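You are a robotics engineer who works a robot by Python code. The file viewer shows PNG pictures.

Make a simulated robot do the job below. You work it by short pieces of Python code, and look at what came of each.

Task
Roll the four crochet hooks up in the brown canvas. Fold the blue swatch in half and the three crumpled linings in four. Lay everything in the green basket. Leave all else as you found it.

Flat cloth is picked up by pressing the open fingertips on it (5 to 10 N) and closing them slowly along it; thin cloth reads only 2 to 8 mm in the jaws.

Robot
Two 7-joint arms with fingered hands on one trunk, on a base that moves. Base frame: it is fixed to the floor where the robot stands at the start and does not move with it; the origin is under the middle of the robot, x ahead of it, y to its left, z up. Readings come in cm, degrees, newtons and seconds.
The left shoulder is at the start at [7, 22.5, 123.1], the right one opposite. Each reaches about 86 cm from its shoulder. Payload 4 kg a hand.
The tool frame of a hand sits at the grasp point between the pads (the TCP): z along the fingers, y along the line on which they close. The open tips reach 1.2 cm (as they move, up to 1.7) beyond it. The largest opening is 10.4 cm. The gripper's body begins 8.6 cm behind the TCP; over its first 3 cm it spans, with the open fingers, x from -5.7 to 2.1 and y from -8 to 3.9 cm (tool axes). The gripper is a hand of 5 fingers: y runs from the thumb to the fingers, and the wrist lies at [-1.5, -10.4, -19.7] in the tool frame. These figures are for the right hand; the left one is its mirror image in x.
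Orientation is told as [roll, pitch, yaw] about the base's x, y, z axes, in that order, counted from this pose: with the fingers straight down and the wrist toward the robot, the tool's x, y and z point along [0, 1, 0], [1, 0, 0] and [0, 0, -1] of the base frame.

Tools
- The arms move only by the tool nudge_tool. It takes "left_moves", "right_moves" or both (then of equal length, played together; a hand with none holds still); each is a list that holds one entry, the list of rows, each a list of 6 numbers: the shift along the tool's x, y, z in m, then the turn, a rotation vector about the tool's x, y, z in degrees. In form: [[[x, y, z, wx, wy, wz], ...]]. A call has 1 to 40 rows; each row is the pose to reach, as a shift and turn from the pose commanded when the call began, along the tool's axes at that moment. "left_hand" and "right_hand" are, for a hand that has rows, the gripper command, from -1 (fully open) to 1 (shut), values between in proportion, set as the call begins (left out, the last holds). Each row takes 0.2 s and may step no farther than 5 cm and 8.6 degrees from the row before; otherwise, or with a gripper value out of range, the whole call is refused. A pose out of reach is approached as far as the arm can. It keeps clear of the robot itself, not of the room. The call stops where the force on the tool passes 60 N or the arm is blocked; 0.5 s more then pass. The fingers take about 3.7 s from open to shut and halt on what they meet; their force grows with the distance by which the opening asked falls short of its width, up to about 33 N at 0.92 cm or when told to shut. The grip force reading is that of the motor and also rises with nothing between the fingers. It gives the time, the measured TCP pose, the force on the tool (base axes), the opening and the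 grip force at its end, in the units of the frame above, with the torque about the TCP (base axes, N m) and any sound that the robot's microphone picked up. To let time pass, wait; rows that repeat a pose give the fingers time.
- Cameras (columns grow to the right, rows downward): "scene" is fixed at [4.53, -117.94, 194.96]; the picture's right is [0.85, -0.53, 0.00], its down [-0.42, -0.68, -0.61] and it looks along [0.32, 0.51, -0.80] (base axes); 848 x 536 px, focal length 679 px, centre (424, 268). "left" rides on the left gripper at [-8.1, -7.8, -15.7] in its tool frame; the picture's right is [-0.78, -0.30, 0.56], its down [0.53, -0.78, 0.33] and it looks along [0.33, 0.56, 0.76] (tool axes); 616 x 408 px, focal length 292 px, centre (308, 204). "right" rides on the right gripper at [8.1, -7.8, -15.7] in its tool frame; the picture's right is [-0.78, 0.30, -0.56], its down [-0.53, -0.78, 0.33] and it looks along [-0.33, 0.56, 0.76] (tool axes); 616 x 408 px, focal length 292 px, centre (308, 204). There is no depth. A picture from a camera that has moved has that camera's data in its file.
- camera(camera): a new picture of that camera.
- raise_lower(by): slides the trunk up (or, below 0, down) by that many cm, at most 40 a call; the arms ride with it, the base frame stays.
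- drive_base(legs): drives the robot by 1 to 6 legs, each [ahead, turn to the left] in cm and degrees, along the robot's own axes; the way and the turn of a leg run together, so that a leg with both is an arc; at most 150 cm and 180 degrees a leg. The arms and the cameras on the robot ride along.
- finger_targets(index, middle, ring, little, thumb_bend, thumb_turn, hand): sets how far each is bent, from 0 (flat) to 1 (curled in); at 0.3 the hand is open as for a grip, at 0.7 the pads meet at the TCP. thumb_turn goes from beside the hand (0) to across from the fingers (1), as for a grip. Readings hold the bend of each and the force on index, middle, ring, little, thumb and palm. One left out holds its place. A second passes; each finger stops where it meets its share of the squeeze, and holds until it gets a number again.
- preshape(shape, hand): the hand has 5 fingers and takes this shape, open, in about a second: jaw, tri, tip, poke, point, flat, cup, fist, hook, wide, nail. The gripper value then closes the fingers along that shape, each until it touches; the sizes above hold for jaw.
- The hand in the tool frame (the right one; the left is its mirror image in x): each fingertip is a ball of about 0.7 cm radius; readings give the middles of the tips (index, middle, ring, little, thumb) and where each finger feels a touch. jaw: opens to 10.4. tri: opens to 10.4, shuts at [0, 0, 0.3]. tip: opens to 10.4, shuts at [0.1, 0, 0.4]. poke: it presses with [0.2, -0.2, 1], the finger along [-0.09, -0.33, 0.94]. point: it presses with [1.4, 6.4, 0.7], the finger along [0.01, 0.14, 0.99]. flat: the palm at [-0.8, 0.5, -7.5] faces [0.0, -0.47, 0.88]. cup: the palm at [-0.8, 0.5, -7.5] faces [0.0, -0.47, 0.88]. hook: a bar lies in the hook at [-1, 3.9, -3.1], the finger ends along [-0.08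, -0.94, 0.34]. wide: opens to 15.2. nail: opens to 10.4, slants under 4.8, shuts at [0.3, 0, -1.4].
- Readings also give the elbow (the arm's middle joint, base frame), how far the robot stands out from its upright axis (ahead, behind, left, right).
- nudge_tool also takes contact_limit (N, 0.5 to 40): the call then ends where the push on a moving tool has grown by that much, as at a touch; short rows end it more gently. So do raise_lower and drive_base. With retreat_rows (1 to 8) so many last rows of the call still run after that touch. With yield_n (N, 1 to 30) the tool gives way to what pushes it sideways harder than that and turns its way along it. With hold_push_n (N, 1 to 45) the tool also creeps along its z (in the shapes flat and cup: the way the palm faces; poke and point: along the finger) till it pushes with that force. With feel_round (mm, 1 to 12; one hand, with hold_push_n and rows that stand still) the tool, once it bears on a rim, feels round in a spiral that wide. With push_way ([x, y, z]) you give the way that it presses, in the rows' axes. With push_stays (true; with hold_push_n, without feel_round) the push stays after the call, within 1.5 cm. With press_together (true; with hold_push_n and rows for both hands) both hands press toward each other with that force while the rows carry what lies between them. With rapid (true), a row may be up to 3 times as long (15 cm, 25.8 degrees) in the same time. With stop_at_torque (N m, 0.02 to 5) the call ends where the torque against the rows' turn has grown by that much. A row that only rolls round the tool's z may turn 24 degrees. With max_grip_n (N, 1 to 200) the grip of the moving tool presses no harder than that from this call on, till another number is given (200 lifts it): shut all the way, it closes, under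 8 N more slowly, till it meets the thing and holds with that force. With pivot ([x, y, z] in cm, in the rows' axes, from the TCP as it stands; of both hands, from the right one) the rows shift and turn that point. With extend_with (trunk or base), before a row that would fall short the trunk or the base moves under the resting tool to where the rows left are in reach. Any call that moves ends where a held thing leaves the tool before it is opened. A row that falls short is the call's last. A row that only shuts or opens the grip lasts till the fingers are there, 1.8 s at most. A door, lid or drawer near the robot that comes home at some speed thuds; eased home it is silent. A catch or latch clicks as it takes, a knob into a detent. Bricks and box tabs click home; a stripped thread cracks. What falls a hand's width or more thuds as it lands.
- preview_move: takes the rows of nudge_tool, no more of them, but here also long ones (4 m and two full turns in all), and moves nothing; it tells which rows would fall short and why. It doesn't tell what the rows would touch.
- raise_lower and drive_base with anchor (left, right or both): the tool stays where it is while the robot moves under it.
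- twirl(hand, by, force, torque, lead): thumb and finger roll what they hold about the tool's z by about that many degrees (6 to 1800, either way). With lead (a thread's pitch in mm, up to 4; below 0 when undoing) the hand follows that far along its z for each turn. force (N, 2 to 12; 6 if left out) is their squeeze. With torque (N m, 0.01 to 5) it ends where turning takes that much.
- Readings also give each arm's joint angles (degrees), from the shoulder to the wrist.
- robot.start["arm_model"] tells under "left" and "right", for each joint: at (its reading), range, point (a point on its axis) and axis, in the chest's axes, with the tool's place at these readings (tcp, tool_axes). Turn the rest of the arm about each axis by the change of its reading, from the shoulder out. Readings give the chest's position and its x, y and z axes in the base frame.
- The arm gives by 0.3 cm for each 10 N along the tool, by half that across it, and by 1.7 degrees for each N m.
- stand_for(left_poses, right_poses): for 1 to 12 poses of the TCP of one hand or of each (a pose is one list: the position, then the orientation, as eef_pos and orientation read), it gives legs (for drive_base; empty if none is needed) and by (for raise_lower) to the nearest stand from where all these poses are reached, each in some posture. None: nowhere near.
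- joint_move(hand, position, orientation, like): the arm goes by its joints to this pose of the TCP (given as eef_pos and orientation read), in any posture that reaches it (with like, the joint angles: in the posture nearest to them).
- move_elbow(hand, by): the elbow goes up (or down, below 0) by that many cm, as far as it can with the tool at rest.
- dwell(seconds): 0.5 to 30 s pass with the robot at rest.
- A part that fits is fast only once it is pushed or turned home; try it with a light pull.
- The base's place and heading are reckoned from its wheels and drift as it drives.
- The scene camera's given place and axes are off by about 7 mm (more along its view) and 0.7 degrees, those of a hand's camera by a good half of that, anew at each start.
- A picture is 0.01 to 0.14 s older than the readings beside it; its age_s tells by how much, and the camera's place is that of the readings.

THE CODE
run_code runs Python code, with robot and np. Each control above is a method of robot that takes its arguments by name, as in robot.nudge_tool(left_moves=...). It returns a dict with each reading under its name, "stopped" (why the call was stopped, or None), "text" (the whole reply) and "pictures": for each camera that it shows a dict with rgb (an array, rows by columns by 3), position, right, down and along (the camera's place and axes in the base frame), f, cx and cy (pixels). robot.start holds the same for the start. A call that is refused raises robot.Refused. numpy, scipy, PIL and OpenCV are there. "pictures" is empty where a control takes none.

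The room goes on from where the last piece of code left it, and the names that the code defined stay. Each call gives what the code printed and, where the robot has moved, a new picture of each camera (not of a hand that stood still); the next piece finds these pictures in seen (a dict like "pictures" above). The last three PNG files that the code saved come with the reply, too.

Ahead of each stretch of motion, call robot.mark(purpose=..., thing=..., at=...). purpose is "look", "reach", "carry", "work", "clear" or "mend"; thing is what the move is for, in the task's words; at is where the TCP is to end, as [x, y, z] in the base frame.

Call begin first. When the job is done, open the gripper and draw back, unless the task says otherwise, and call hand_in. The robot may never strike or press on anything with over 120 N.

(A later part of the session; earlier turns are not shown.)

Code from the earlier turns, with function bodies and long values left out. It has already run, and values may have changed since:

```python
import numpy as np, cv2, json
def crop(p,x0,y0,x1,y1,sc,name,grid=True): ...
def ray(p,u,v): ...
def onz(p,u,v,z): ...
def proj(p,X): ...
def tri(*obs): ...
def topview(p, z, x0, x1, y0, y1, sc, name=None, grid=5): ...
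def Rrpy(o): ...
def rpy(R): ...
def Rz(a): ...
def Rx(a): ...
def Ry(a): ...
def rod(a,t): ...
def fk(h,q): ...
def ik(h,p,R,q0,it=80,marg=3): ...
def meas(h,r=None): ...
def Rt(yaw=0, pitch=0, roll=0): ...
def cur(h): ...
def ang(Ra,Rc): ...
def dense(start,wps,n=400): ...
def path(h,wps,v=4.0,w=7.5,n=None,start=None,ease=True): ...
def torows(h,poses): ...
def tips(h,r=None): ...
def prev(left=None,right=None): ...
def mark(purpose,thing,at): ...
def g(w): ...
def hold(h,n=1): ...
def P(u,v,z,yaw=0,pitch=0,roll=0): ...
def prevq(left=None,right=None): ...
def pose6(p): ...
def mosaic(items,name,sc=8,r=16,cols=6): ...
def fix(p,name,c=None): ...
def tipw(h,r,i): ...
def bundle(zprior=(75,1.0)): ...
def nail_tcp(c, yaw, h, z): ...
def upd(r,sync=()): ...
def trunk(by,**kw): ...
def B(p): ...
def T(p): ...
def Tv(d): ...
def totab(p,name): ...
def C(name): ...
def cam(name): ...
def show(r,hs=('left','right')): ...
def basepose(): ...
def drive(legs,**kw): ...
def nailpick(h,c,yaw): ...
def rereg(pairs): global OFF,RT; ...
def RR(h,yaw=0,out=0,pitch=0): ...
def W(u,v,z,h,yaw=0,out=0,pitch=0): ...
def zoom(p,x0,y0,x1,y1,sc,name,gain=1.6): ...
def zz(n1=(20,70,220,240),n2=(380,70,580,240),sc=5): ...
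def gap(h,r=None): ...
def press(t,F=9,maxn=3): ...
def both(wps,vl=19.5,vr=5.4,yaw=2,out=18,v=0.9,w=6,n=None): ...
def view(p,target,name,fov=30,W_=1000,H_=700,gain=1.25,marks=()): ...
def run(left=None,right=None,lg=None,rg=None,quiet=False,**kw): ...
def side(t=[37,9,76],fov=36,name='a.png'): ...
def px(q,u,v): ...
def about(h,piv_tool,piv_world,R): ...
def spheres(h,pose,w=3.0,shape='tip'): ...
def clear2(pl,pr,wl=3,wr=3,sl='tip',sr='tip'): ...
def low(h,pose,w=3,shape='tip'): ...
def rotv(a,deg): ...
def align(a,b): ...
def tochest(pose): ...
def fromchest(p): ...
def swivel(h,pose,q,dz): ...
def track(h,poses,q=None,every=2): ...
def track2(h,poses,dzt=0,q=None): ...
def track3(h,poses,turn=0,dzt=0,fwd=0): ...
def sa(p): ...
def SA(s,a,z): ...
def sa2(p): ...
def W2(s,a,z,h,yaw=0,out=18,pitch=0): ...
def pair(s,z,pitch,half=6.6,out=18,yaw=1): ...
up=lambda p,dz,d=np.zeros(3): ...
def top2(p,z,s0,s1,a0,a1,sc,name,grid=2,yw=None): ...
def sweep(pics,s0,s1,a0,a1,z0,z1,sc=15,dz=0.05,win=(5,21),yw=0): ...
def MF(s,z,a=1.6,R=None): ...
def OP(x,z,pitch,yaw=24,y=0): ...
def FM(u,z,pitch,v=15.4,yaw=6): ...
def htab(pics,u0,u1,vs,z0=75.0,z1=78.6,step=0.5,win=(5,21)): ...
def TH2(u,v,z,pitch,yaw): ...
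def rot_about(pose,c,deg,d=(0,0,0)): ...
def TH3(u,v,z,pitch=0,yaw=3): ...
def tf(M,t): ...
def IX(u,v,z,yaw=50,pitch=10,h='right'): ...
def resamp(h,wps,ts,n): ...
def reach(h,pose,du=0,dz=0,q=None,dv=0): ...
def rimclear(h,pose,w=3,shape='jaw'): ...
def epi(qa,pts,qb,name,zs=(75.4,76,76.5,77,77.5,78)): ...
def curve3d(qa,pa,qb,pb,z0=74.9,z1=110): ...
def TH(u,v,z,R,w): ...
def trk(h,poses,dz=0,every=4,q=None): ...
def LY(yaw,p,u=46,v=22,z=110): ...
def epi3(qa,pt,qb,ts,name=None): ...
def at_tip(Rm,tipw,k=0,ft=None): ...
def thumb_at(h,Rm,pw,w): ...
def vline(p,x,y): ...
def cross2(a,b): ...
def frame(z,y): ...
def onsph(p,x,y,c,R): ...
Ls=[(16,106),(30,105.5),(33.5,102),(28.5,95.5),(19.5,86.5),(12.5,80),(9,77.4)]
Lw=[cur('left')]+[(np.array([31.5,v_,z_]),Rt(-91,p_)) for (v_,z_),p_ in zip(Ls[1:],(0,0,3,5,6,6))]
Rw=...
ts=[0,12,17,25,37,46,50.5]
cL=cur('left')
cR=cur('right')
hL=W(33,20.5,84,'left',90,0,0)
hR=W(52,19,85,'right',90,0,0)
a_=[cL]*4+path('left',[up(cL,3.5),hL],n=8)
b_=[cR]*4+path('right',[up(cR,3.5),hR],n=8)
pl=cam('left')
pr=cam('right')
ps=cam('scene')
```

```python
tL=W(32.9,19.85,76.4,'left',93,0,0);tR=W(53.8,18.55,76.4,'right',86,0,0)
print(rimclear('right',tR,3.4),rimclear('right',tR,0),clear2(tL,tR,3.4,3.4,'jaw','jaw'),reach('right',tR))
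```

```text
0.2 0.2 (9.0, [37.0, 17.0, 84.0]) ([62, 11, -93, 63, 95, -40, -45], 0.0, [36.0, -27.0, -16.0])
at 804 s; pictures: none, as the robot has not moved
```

```python
tR=W(53.2,18.6,76.4,'right',86,-4,0)
print(rimclear('right',tR,3.4),rimclear('right',tR,0))
mark('reach','orange lining',tR[0])
r=run(left=path('left',[up(tL,0.2)],n=5),right=path('right',[up(tR,0.2)],n=5),quiet=True)
mark('work','orange lining',tR[0])
r=press({'left':tL,'right':tR},8)
r=run(left=hold('left',13),right=hold('right',13),lg=1,rg=1,hold_push_n=7,max_grip_n=7.9)
```

```text
1.1 1.1
t 807.1 stopped: None chest z 122.85
  left uvz [32.84 19.76 76.25] rpy [  0.3   0.  -92.8] F [-0.9  0.7  7.7] w 3.48 gf 0.1 ff [0.0, 0.0, 0.0, 0.0, 0.0, 0.0]
    idx [32.15 17.39 75.88] thb [32.95 22.22 75.94] mid [33.8 17.3 75.9] q [51, 48, -96, 113, 71, -36, -34] elb [ 25.  57. 108.]
  right uvz [53.27 18.63 76.29] rpy [-4.1 -0.2 86. ] F [ 0.4 -0.1  8.4] w 3.3 gf 0.1 ff [5.1, 0.1, 0.0, 0.1, 0.0, 0.1]
    idx [52.85 20.92 75.95] thb [53.12 16.15 75.92] mid [54.5 20.9 76.1] q [62, 13, -96, 68, 89, -35, -39] elb [ 37. -16. 108.]
  | right_touch: [[0.96, 2.45, 1.23], -, -, -, -] | stops so far: 1
t 811.5 stopped: None chest z 122.84
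  left uvz [32.8  19.75 76.31] rpy [  0.3   0.1 -92.8] F [-0.2  1.6  7. ] w 0.0 gf 7.9 ff [0.0, 0.0, 0.0, 0.0, 0.0, 0.0]
    idx [32.09 19.73 75.92] thb [32.86 20.91 75.98] mid [33.9 19.7 75.9] q [51, 48, -96, 113, 70, -36, -33] elb [ 25.  57. 108.]
  right uvz [53.18 18.7  76.34] rpy [-4.1 -0.1 86.1] F [-0.8  0.3  6.8] w 0.0 gf 8.0 ff [0.0, 0.1, 0.0, 0.1, 0.2, 0.0]
    idx [52.67 18.96 75.94] thb [53.22 17.76 75.99] mid [54.4 18.7 75.9] q [62, 13, -96, 68, 88, -35, -38] elb [ 37. -16. 108.]
  | stops so far: 1
at 812 s; pictures: scene, right, left
```

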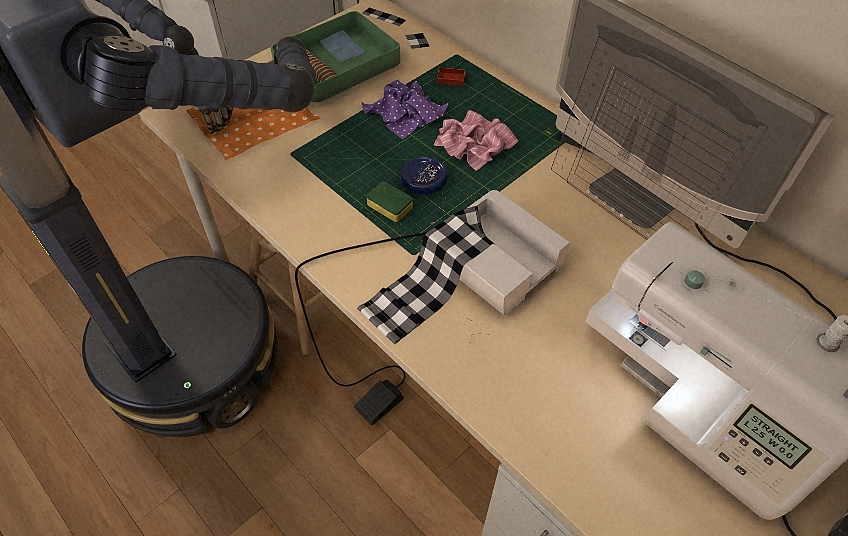

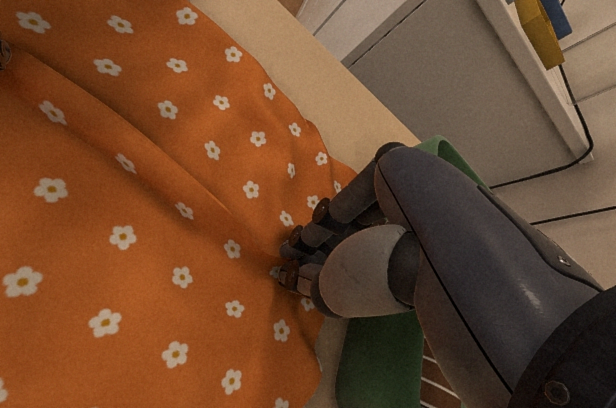

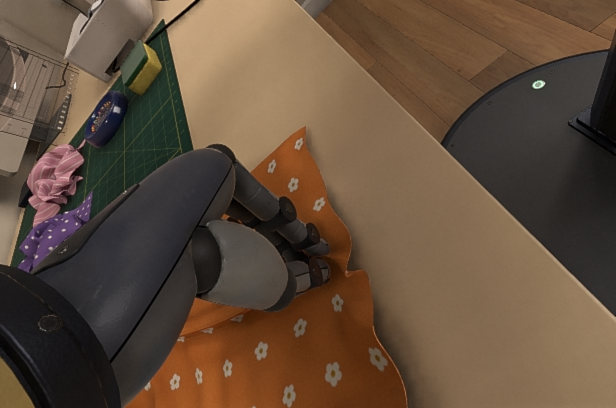

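```python
def shifted(h,du,v_,z_,Rm=None):
    c=cur(h);return (np.array([c[0][0]+du,v_,z_]),c[1] if Rm is None else Rm)
Lw=[cur('left'),shifted('left',-0.4,20.5,82),shifted('left',-0.8,24,88,Rt(-91,0)),shifted('left',-1,28.5,90.5,Rt(-90,0))]
Rw=[cur('right'),shifted('right',-0.4,19.8,82),shifted('right',-0.8,23.8,88,RR('right',88,-3,0)),shifted('right',-1,28.5,90.5,RR('right',90,-3,0))]
ts=[0,6,12,16.5]
a_=resamp('left',Lw,ts,13);b_=resamp('right',Rw,ts,13)
mark('work','orange lining',Rw[-1][0])
r=run(left=a_,right=b_,lg=1,rg=1,max_grip_n=14)
pl=cam('left');ql=view(pl,(40,28,82),'/tmp/a.png',fov=70)
pr=cam('right');qr=view(pr,(42,28,82),'/tmp/b.png',fov=70)
ps=cam('scene');qs=view(ps,(42,28,82),'/tmp/c.png',fov=13)
```

```text
t 814.6 stopped: None chest z 122.82
  left uvz [31.81 28.45 90.4 ] rpy [  0.1   0.4 -90. ] F [1.4 0.5 0.5] w 0.0 gf 13.5 ff [0.0, 0.1, 0.0, 0.1, 0.0, 0.0]
    idx [31.06 28.53 90.04] thb [31.81 29.46 90.01] mid [33.  28.4 89.9] q [62, 72, -87, 132, 90, -48, -40] elb [ 17.  64. 117.]
  right uvz [52.25 28.47 90.23] rpy [-2.9  0.1 89.8] F [ 0.8 -0.6  1.1] w 0.0 gf 14.3 ff [0.1, 0.1, 0.1, 0.0, 0.0, 0.0]
    idx [51.61 28.86 89.71] thb [52.29 27.63 89.78] mid [53.5 28.6 89.9] q [76, 3, -92, 70, 90, -47, -26] elb [ 40. -10. 115.]
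  | stops so far: 1
at 816 s; pictures: scene, right, left, a.png, b.png, c.png
```

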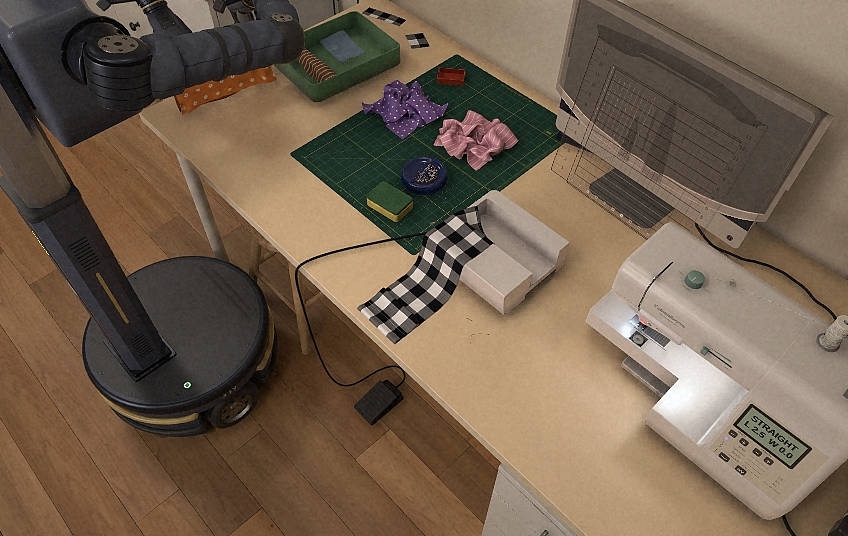

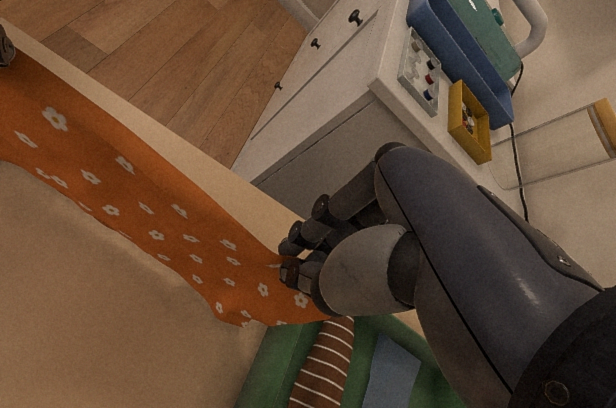

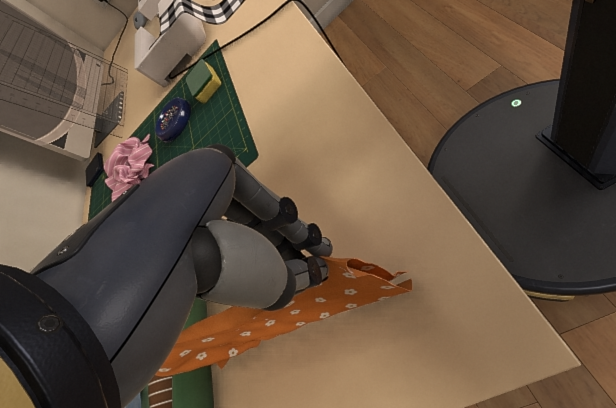

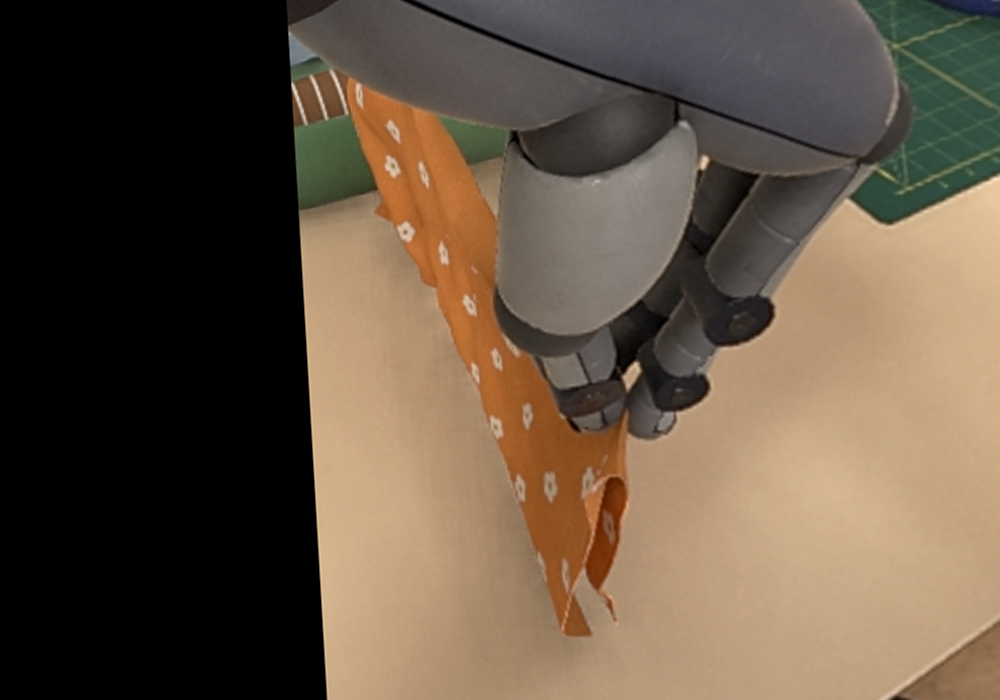

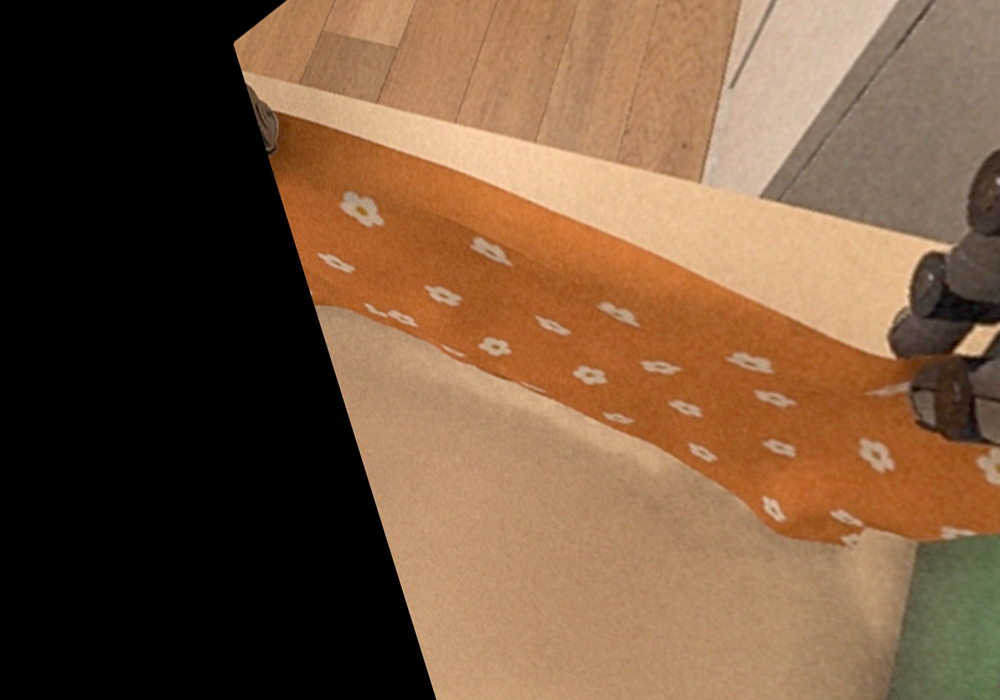

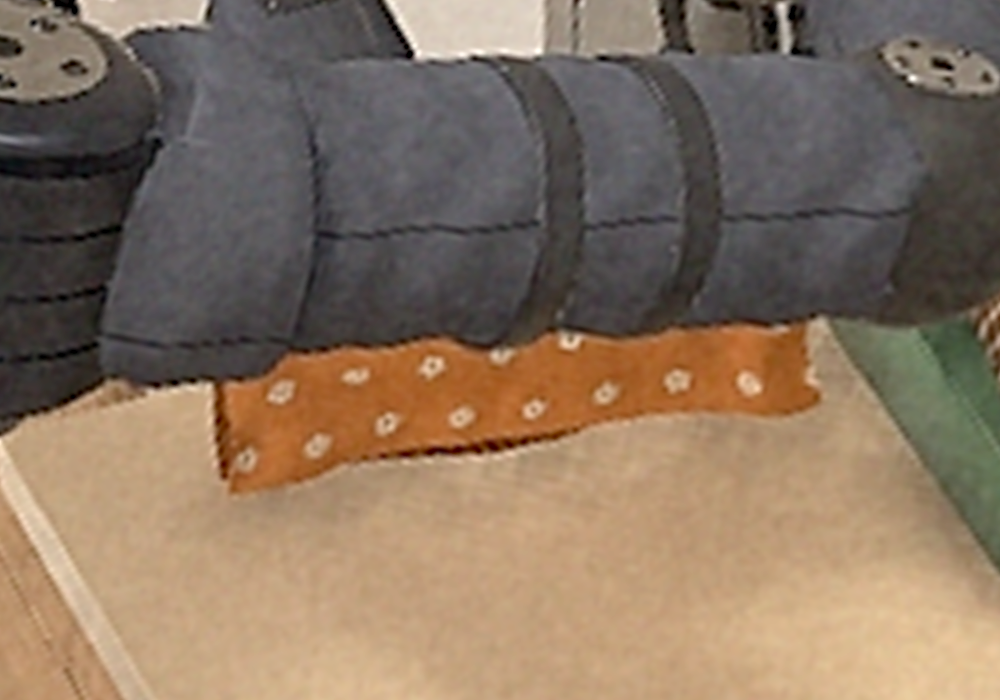

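```python
S_=[(27,87.6),(22,84.3),(16.5,79.7),(13,77.0)]
Lw=[cur('left')]+[shifted('left',0,v_,z_,Rt(-90,4)) for v_,z_ in S_]
Rw=[cur('right')]+[shifted('right',0,v_,z_,Ry(-3)@Rt(90,-4)) for v_,z_ in S_]
ts=[0,3.3,9.3,16.5,21]
a_=resamp('left',Lw,ts,15);b_=resamp('right',Rw,ts,15)
print(min(rimclear('right',y,0) for y in b_))
mark('work','orange lining',Rw[-1][0])
r=run(left=a_,right=b_)
pl=cam('left');pr=cam('right');ps=cam('scene')
topview(pl,75.4,24,62,5,35,20,'/tmp/a.png');topview(pr,75.4,24,62,5,35,20,'/tmp/b.png');topview(ps,75.4,24,62,5,35,20,'/tmp/c.png')
```

```text
1.8
t 819.3 stopped: None chest z 122.81
  left uvz [31.87 13.   76.8 ] rpy [  0.1   4.4 -90. ] F [0.3 2.2 1.6] w 0.0 gf 13.9 ff [0.1, 0.0, 0.1, 0.0, 0.1, 0.0]
    idx [31.03 13.01 76.49] thb [31.97 14.01 76.5 ] mid [33.  13.  76.3] q [50, 36, -95, 114, 54, -47, -11] elb [ 28.  52. 105.]
  right uvz [52.23 12.99 77.12] rpy [-3.2 -3.8 90.1] F [-0.1  0.4  3.8] w 0.0 gf 14.1 ff [0.0, 0.0, 0.0, 0.1, 0.1, 0.0]
    idx [51.59 13.41 76.62] thb [52.26 12.24 76.81] mid [53.5 13.1 76.8] q [59, 24, -90, 75, 96, -38, -52] elb [ 35. -22. 107.]
  | stops so far: 1
at 819 s; pictures: scene, right, left, a.png, b.png, c.png
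```

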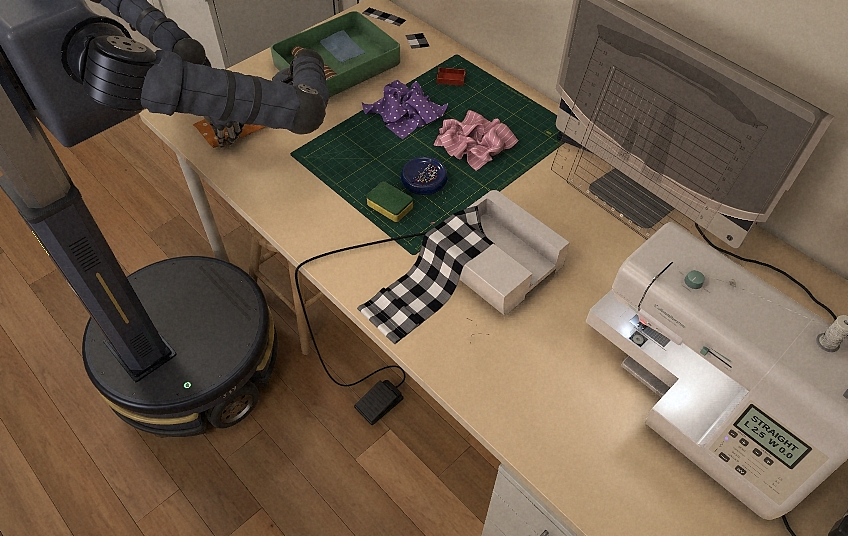

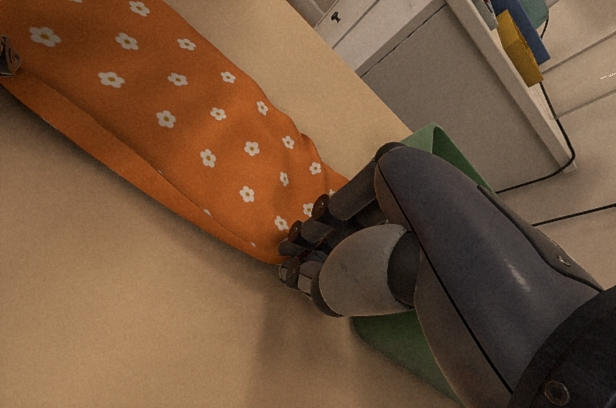

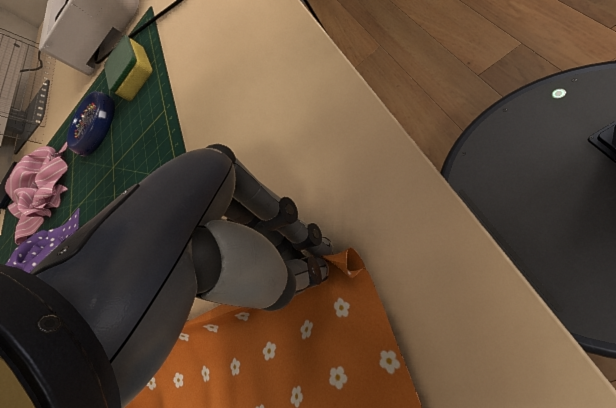

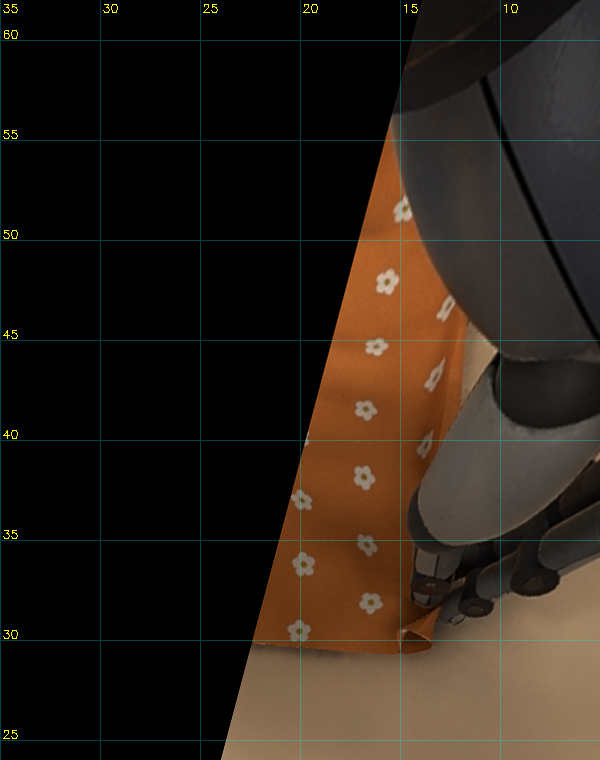

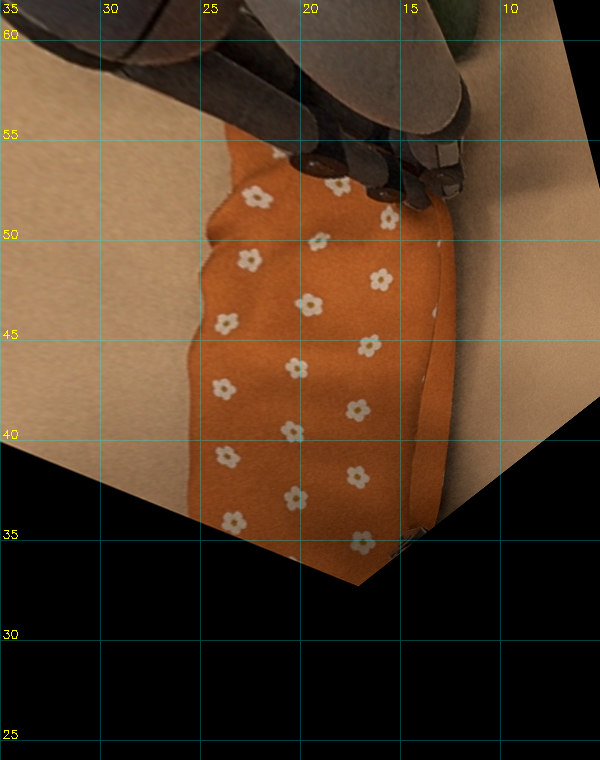

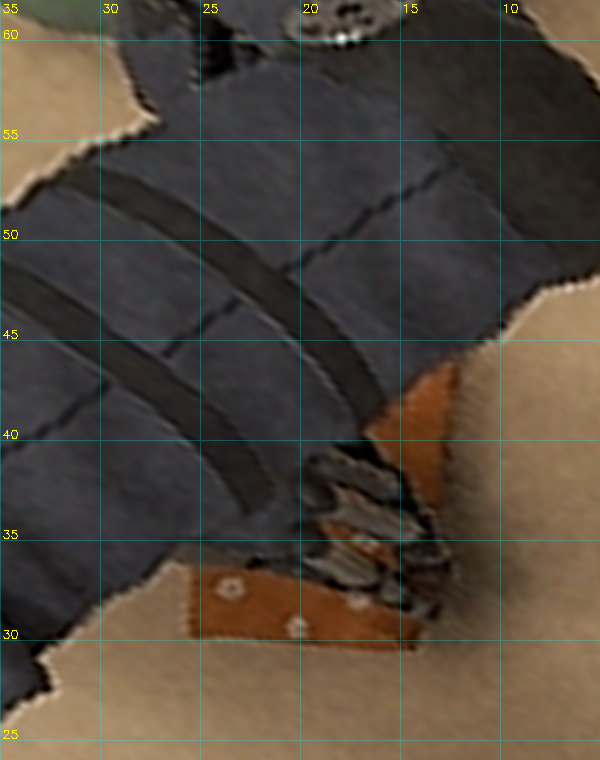

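```python
for sp in (10,10.5,11):
  for yi,o in [(0,24),(8,21),(12,18),(16,15),(20,12)]:
    print(sp,yi,o,clear2(W(43,19+sp/2,76.3,'left',yi,o,0),W(43,19-sp/2,76.3,'right',yi,o,0),3.6,3.6,'tip','tip')[0],low('left',W(43,24,76.3,'left',yi,o,0),3.6,'tip'),end=' | ')
  print()
yi,o=12,19
for h,s in (('left',1),('right',-1)):
    w_=path(h,[up(cur(h),4),W(43,19+s*5.3,83,h,yi,o,0),W(43,19+s*5.3,76.3,h,yi,o,0)]);q=trk(h,w_,every=99)
    w2=path(h,[W(45,19+s*5.3,92,h,yi,o,0),W(62,21+s*5.3,97,h,yi,o,-15),W(82,21.5+s*5.3,92,h,yi,o,-38),W(78,21.5+s*5.3,84,h,yi,o,-30),W(72,21.5+s*5.3,78.5,h,yi,o,-20)],start=w_[-1])
    trk(h,w2,dz=-10,q=q,every=3)
    print([rimclear(h,x,0,'tip') for x in w2[-6:]])
```

```text
10 0 24 2.0 75.08 | 10 8 21 2.4 75.07 | 10 12 18 1.7 75.07 | 10 16 15 1.1 75.06 | 10 20 12 0.6 75.06 | 
10.5 0 24 2.5 75.08 | 10.5 8 21 2.9 75.07 | 10.5 12 18 2.2 75.07 | 10.5 16 15 1.6 75.06 | 10.5 20 12 1.1 75.06 | 
11 0 24 3.0 75.08 | 11 8 21 3.4 75.07 | 11 12 18 2.7 75.07 | 11 16 15 2.1 75.06 | 11 20 12 1.6 75.06 | 
0 [ 50  36 -94 115  54 -47 -10] err 0.0 elb(chest) [ 28.  40. -18.] wr [ 33.  10. -24.]
15 [ 25  51 -66 111  23 -40  62] err 0.0 elb(chest) [ 17.  47. -20.] wr [ 34.  23. -28.]
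0 [ 34  57 -63 127  34 -53  63] err 0.0 elb(chest) [ 19.  49. -16.] wr [ 34.  23. -17.]
3 [ 47  59 -57 133  50 -65  62] err 0.0 elb(chest) [ 21.  50. -12.] wr [35. 22. -7.]
6 [ 57  54 -52 125  57 -67  55] err 0.0 elb(chest) [ 25.  48. -10.] wr [40. 23. -1.]
9 [ 62  46 -53 105  55 -58  41] err 0.0 elb(chest) [ 29.  45. -10.] wr [49. 24. -1.]
12 [ 64  35 -55  81  53 -42  26] err 0.0 elb(chest) [ 32.  40. -11.] wr [58. 24. -5.]
15 [ 63  25 -58  56  63 -20   4] err 0.0 elb(chest) [ 35.  35. -13.] wr [ 64.  24. -13.]
18 [ 54  29 -57  65  55 -25  15] err 0.0 elb(chest) [ 32.  37. -17.] wr [ 60.  24. -19.]
20 [ 51  31 -57  70  53 -29  20] err 0.0 elb(chest) [ 30.  38. -18.] wr [ 58.  24. -20.]
[9.2, 6.4, 4.1, 1.3, -0.3, -0.6]
0 [ 60  24 -90  76  96 -39 -52] err 0.0 elb(chest) [ 34. -34. -15.] wr [ 52. -11. -26.]
15 [ 32  29 -76 107   8 -57  79] err 0.0 elb(chest) [ 23. -37. -25.] wr [ 33.  -8. -28.]
0 [ 40  31 -72 122  19 -73  77] err 0.0 elb(chest) [ 26. -38. -22.] wr [ 33.  -8. -17.]
3 [ 51  28 -64 128  33 -86  77] err 0.0 elb(chest) [ 31. -36. -18.] wr [34. -8. -7.]
6 [ 61  25 -59 119  37 -86  70] err 0.0 elb(chest) [ 34. -35. -14.] wr [39. -7. -1.]
9 [ 65  20 -60 100  34 -72  60] err 0.0 elb(chest) [ 36. -32. -12.] wr [48. -6. -1.]
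12 [ 67  14 -61  76  28 -50  51] err 0.0 elb(chest) [ 37. -29. -12.] wr [57. -6. -5.]
15 [ 65   5 -61  50  17 -25  49] err 0.0 elb(chest) [ 37. -24. -13.] wr [ 63.  -6. -13.]
18 [ 56   9 -62  60  19 -33  51] err 0.0 elb(chest) [ 35. -26. -17.] wr [ 59.  -6. -19.]
20 [ 54  11 -63  65  20 -37  52] err 0.0 elb(chest) [ 34. -27. -19.] wr [ 57.  -6. -20.]
[9.2, 6.4, 4.0, 1.3, -0.3, -0.9]
at 819 s; pictures: none, as the robot has not moved
```

```python
cL=cur('left');cR=cur('right')
hL=W(42,27,85,'left',8,20,0);hR=W(42,10.5,85,'right',8,20,0)
n=14
a_=[cL]*3+resamp('left',[cL,up(cL,3.5),W(35,22,85,'left',55,8,0),hL],[0,3,10,20],n);b_=[cR]*3+resamp('right',[cR,up(cR,3.5),W(49,10.5,85,'right',55,8,0),hR],[0,3,10,20],n)
print([clear2(x,y,3.4,3.4,'jaw','jaw')[0] for x,y in zip(a_,b_)],clear2(hL,hR,10.4,10.4))
print(max(ang(a_[i][1],a_[i+1][1]) for i in range(len(a_)-1)),max(ang(b_[i][1],b_[i+1][1]) for i in range(len(a_)-1)))
trk('left',a_);trk('right',b_)
```

```text
[8.0, 8.0, 8.0, 8.0, 8.0, 7.9, 8.1, 9.7, 9.9, 10.2, 10.9, 11.0, 11.2, 11.1, 9.9, 8.9, 8.3] (8.3, [33.0, 26.0, 104.0])
9.237547988134283 9.318983020882309
0 [ 49  36 -95 114  54 -46 -11] err 0.0 elb(chest) [ 28.  40. -18.] wr [ 33.  10. -26.]
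4 [ 51  37 -94 117  55 -49  -9] err 0.0 elb(chest) [ 29.  41. -17.] wr [ 33.  10. -23.]
8 [ 48  54 -84 128  53 -46  12] err 0.0 elb(chest) [ 23.  48. -14.] wr [ 32.  19. -19.]
12 [ 38  64 -73 128  40 -41  44] err 0.0 elb(chest) [ 17.  51. -12.] wr [ 32.  25. -19.]
16 [ 31  62 -65 126  28 -46  69] err 0.0 elb(chest) [ 17.  51. -14.] wr [ 33.  25. -20.]
0 [ 59  24 -90  75  96 -38 -53] err 0.0 elb(chest) [ 34. -34. -16.] wr [ 52. -11. -27.]
4 [ 61  25 -90  78  95 -40 -50] err 0.0 elb(chest) [ 34. -35. -15.] wr [ 52. -11. -24.]
8 [ 68  34 -95  97  72 -37   4] err 0.0 elb(chest) [ 33. -39. -11.] wr [ 47. -13. -19.]
12 [ 55  39 -86 114  34 -50  61] err 0.0 elb(chest) [ 29. -42. -15.] wr [ 38. -12. -19.]
16 [ 43  38 -81 124  14 -68  88] err 0.0 elb(chest) [ 26. -41. -20.] wr [ 32. -11. -20.]
at 819 s; pictures: none, as the robot has not moved
```

```python
n=16
a_=[cL]*3+resamp('left',[cL,up(cL,3.5),W(35,22,85,'left',55,8,0),hL],[0,3,10,20],n);b_=[cR]*3+resamp('right',[cR,up(cR,3.5),W(49,10.5,85,'right',55,8,0),hR],[0,3,10,20],n)
mark('reach','orange lining',hR[0])
r=run(left=a_,right=b_,lg=g(3.6),rg=g(3.6))
pl=cam('left');pr=cam('right');ps=cam('scene')
topview(pl,75.4,24,62,5,35,20,'/tmp/a.png');topview(pr,75.4,24,62,5,35,20,'/tmp/b.png');topview(ps,75.4,24,62,5,35,20,'/tmp/c.png')
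```

```text
t 824.4 stopped: None chest z 122.86
  left uvz [42.02 27.03 85.14] rpy [-19.9  -0.2  -8.1] F [-0.7  1.7  0.7] w 3.59 gf 0.0 ff [0.0, 0.1, 0.0, 0.0, 0.0, 0.0]
    idx [44.43 25.96 85.02] thb [39.31 27.27 84.81] mid [44.7 27.6 84.4] q [31, 62, -65, 126, 28, -46, 69] elb [ 16.  62. 109.]
  right uvz [41.97 10.48 85.06] rpy [19.8  0.1  7.8] F [ 0.9 -0.8 -1.1] w 3.52 gf 0.0 ff [0.1, 0.1, 0.2, 0.1, 0.0, 0.1]
    idx [44.36 11.49 84.76] thb [39.44 10.23 84.76] mid [44.6  9.9 84.3] q [42, 38, -80, 124, 14, -68, 88] elb [ 28. -30. 103.]
  | stops so far: 1
at 824 s; pictures: scene, right, left, a.png, b.png, c.png
```

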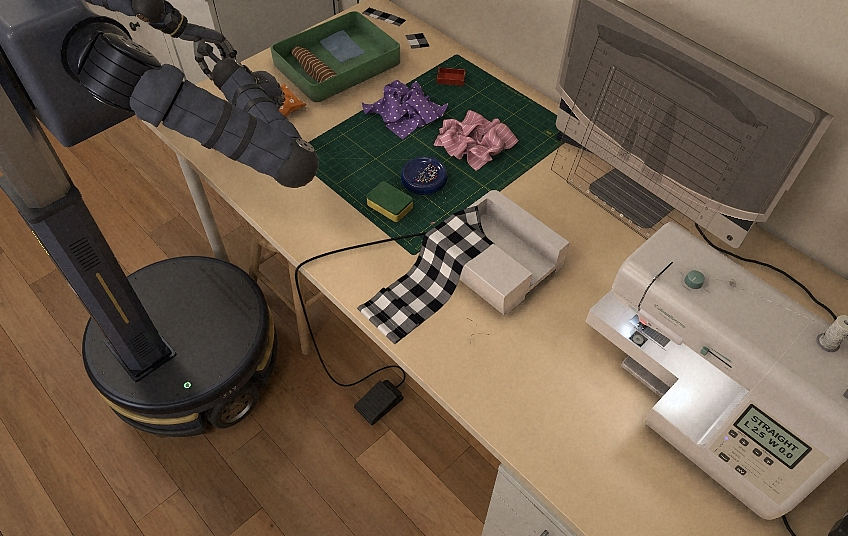

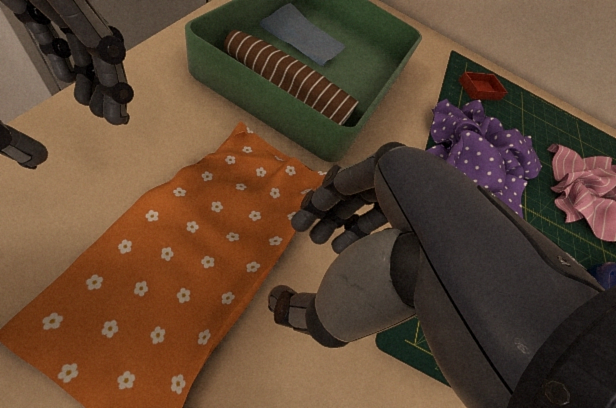

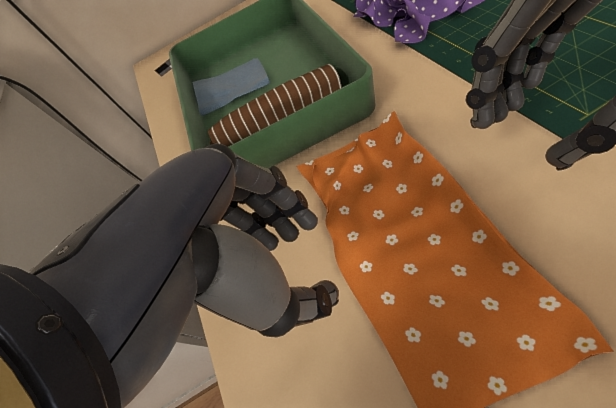

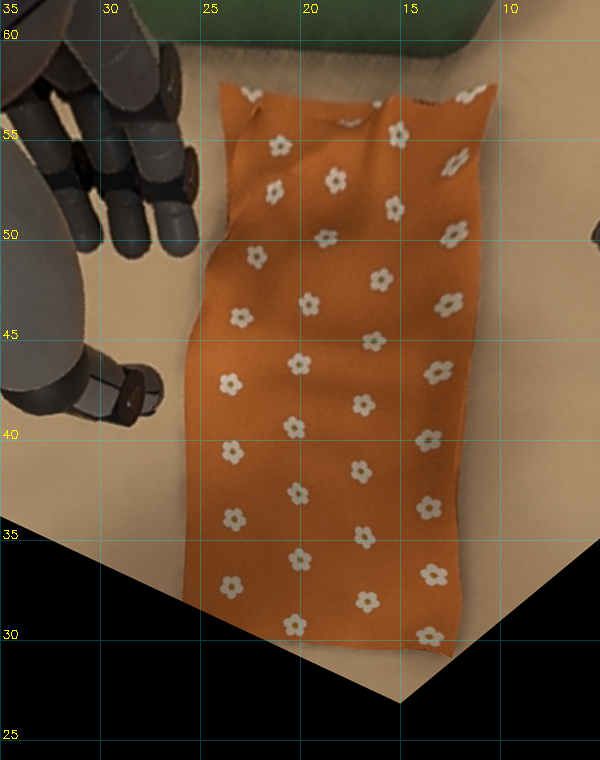

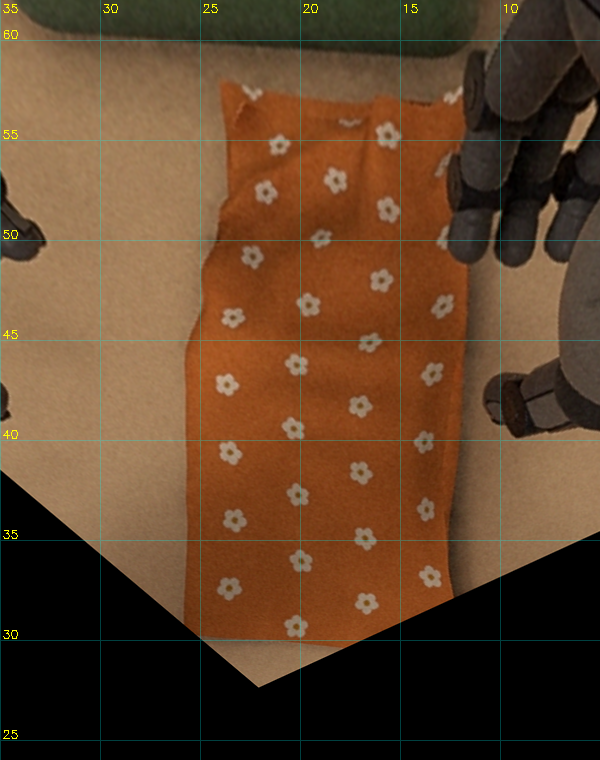

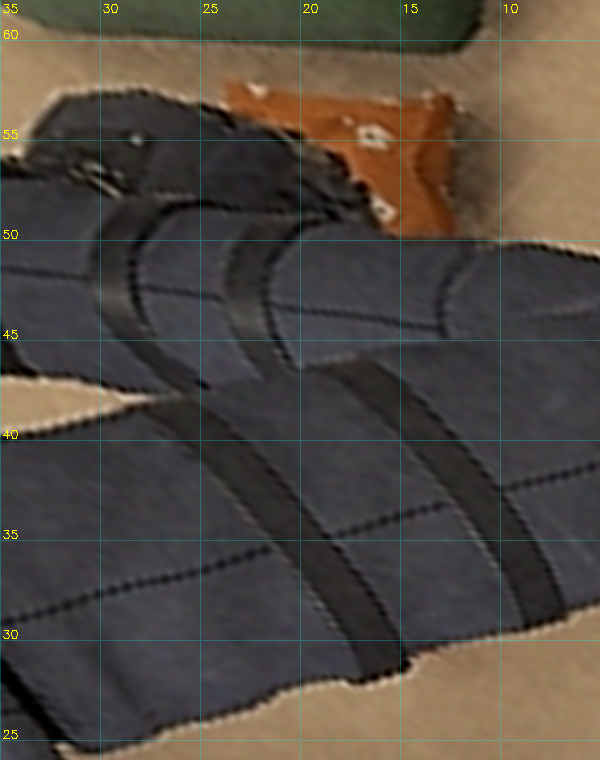

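```python
upd(robot.preshape(shape='tip',hand='left'));upd(robot.preshape(shape='tip',hand='right'))
tL=W(43.9,23.35,76.35,'left',7,21,0);tR=W(43.4,13.05,76.35,'right',9,21,0)
print(clear2(tL,tR,4,4))
mark('reach','orange lining',tR[0])
n=11
r=run(left=path('left',[up(tL,3),up(tL,0.3)],n=n),right=path('right',[up(tR,3),up(tR,0.3)],n=n),lg=g(4.0),rg=g(4.0))
```

```text
(2.7, [35.0, 22.0, 95.0])
t 829.0 stopped: None chest z 122.85
  left uvz [43.89 23.35 76.73] rpy [-20.7  -0.2  -7.2] F [-0.2  1.7  0.4] w 4.05 gf 0.1 ff [0.0, 0.0, 0.1, 0.0, 0.0, 0.1]
    idx [46.36 22.84 76.42] thb [41.05 23.56 76.46] mid [43.8 25.9 80.7] q [27, 50, -68, 112, 18, -41, 71] elb [ 17.  57. 103.]
  right uvz [43.35 13.06 76.7 ] rpy [20.9 -0.1  9. ] F [ 0.4 -0.3 -1.1] w 4.0 gf 0.0 ff [0.0, 0.0, 0.0, 0.0, 0.1, 0.1]
    idx [45.96 13.59 76.31] thb [40.62 12.74 76.44] mid [43.4 10.5 80.7] q [37, 31, -83, 108, 7, -56, 88] elb [ 27. -27. 100.]
  | stops so far: 1
at 829 s; pictures: scene, right, left
```

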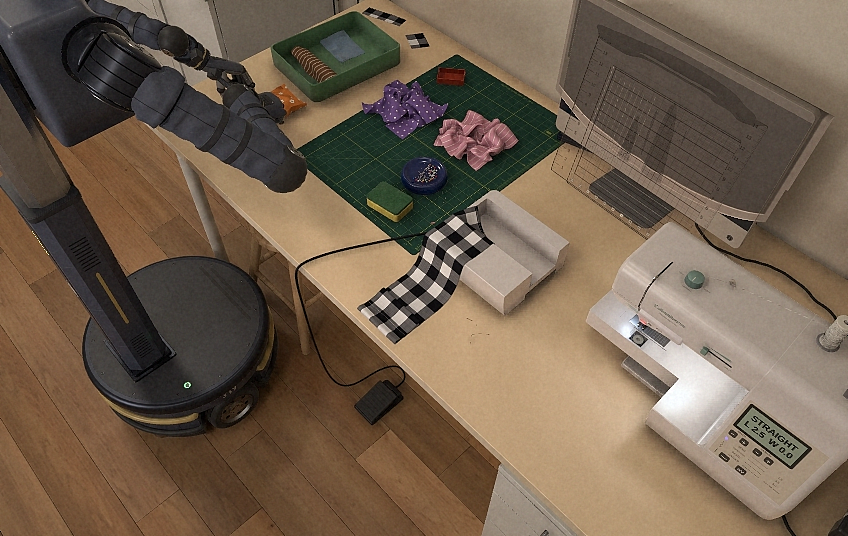

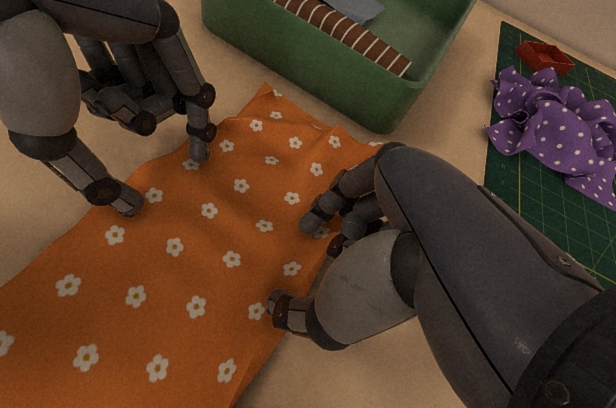

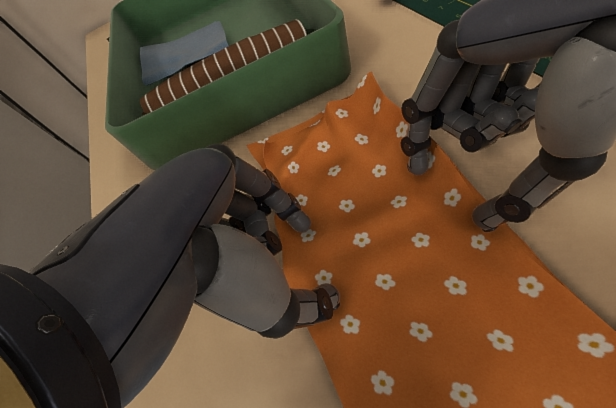

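```python
mark('work','orange lining',tR[0])
r=press({'left':tL,'right':tR},9)
r=run(left=hold('left',14),right=hold('right',14),lg=1,rg=1,hold_push_n=8,max_grip_n=7.9)
pl=cam('left');ql=view(pl,(43.5,18,76),'/tmp/a.png',fov=60)
pr=cam('right');qr=view(pr,(43.5,19,76),'/tmp/b.png',fov=60)
```

```text
t 830.3 stopped: None chest z 122.85
  left uvz [43.84 23.16 76.28] rpy [-20.7  -0.1  -7.3] F [-0.3  2.   7.4] w 4.07 gf 0.1 ff [0.0, 0.0, 0.1, 0.1, 0.1, 0.0]
    idx [46.3  22.65 75.96] thb [41.07 23.36 76.03] mid [43.7 25.7 80.3] q [26, 49, -68, 110, 18, -41, 71] elb [ 17.  57. 103.]
  right uvz [43.42 13.18 76.28] rpy [20.9 -0.3  9.1] F [-1.2 -3.7  8.6] w 3.94 gf 0.2 ff [0.0, 0.0, 0.1, 0.1, 1.7, 0.1]
    idx [46.03 13.7  75.87] thb [40.56 12.87 76.01] mid [43.4 10.6 80.3] q [36, 31, -83, 106, 6, -55, 88] elb [ 27. -26.  99.]
  | right_touch: [-, -, -, -, [-0.52, -3.02, 1.08]] | stops so far: 1
t 835.1 stopped: None chest z 122.85
  left uvz [43.82 23.1  76.32] rpy [-20.9  -0.4  -7.2] F [-1.2  1.1  8.2] w 0.0 gf 7.4 ff [0.0, 0.0, 0.0, 0.0, 0.0, 0.0]
    idx [44.01 22.64 75.98] thb [42.6  22.93 76.01] mid [44.  26.1 81.5] q [26, 49, -68, 111, 17, -41, 71] elb [ 17.  57. 102.]
  right uvz [43.32 13.31 76.31] rpy [21.1 -0.2  9.1] F [ 0.9 -0.3  9. ] w 0.0 gf 8.0 ff [0.0, 0.0, 0.1, 0.1, 6.6, 0.0]
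    idx [43.46 13.73 76.01] thb [41.99 13.36 76.01] mid [43.6 10.4 81.5] q [36, 31, -82, 106, 6, -55, 88] elb [ 27. -26.  99.]
  | right_touch: [-, -, -, -, [-0.38, -1.56, 1.16]] | stops so far: 1
at 835 s; pictures: scene, right, left, a.png, b.png
```

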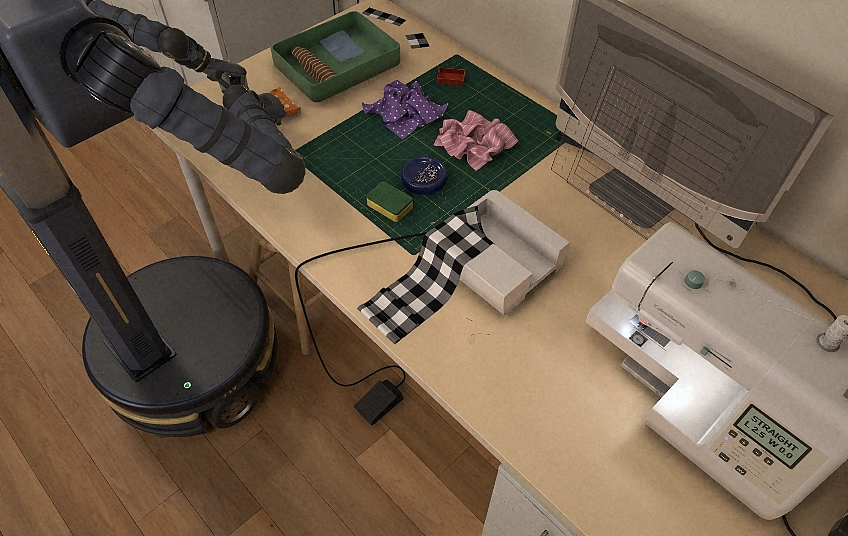

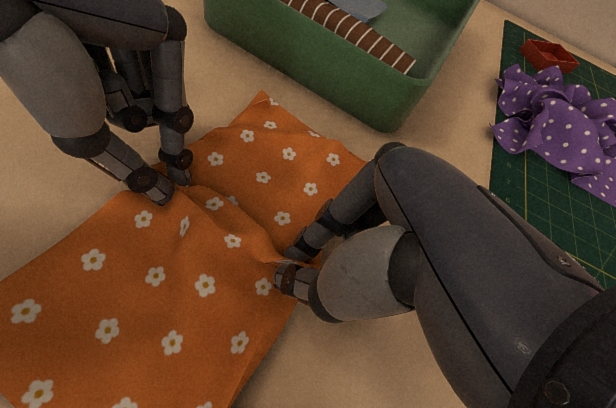

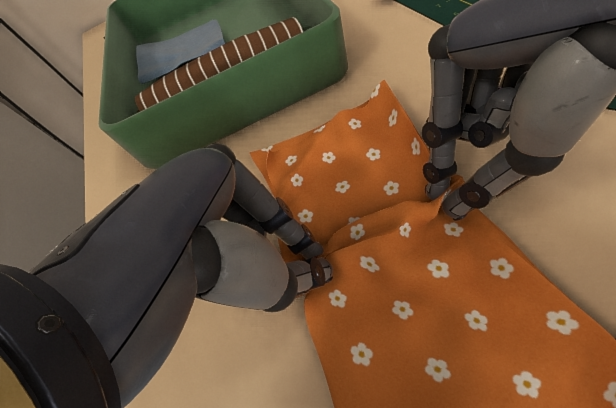

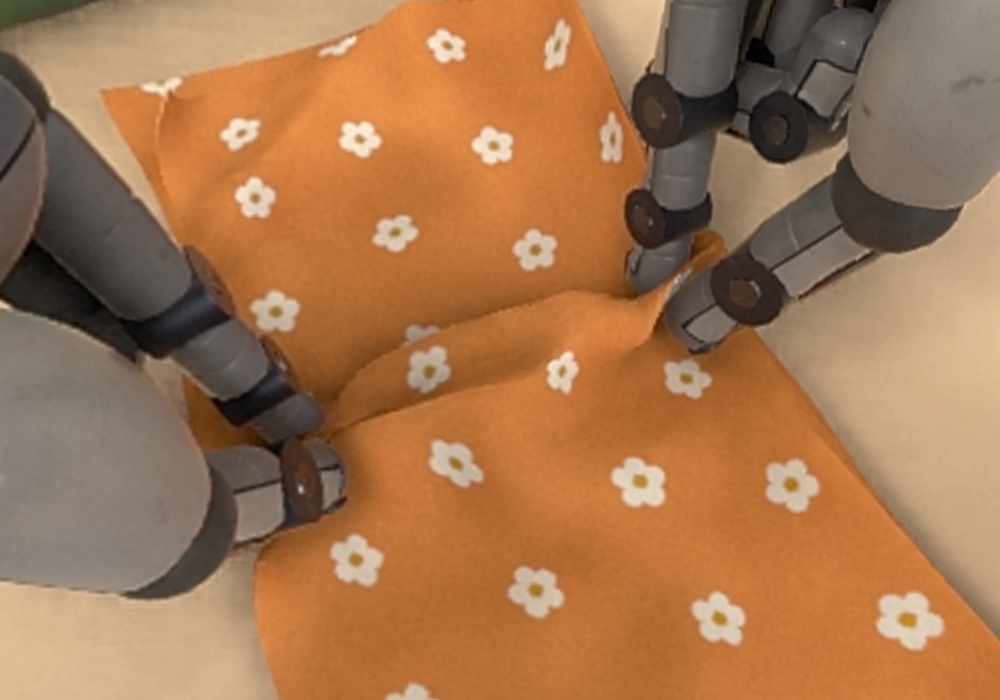

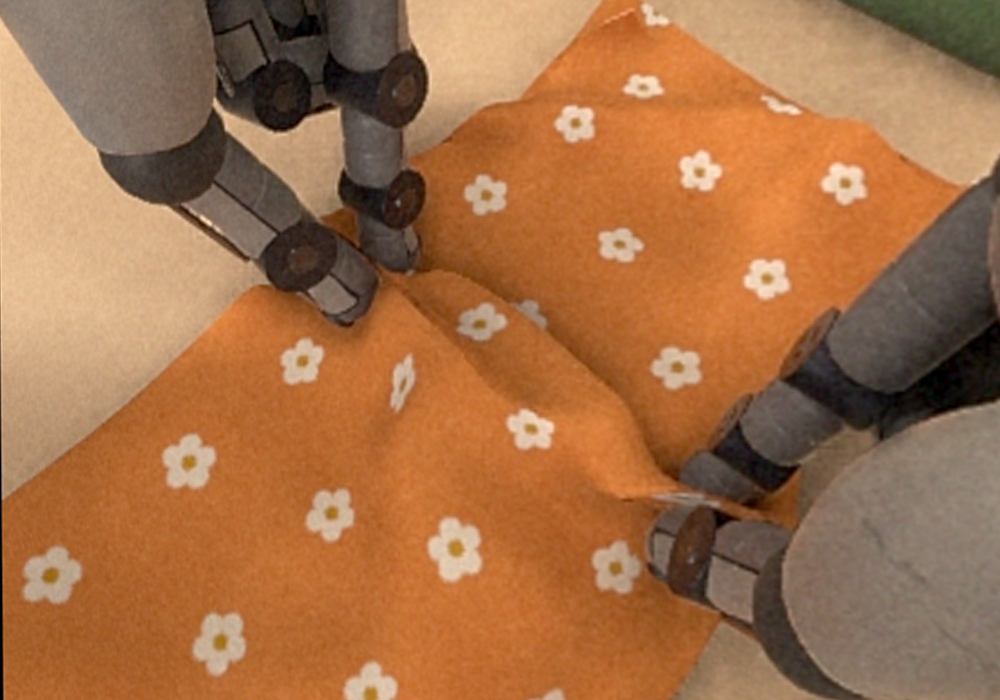

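```python
tL2=W(43.7,23.3,81.5,'left',7,21,0);tR2=W(43.4,13.1,81.5,'right',9,21,0)
r=run(left=path('left',[tL2],n=6),right=path('right',[tR2],n=6),lg=1,rg=1,max_grip_n=16)
pl=cam('left');ql=view(pl,(43.5,18,78),'/tmp/a.png',fov=65)
pr=cam('right');qr=view(pr,(43.5,19,78),'/tmp/b.png',fov=65)
```

```text
t 836.7 stopped: None chest z 122.9
  left uvz [43.69 23.24 81.49] rpy [-20.7  -0.3  -7.2] F [ 1.2  1.  -0.3] w 0.0 gf 16.3 ff [0.0, 0.0, 0.0, 0.0, 0.0, 0.1]
    idx [43.89 22.79 81.18] thb [42.61 23.09 81.19] mid [43.8 26.2 86.7] q [29, 52, -66, 119, 22, -48, 71] elb [ 18.  59. 104.]
  right uvz [43.4  13.14 81.23] rpy [20.8 -0.1  9. ] F [ 1.5 -0.6 -2.6] w 0.0 gf 7.3 ff [0.0, 0.1, 0.1, 0.0, 0.0, 0.1]
    idx [43.71 13.51 80.97] thb [42.2  13.21 80.9 ] mid [43.6 10.2 86.4] q [40, 32, -81, 114, 11, -62, 87] elb [ 28. -27. 101.]
  | stops so far: 1
at 837 s; pictures: scene, right, left, a.png, b.png
```

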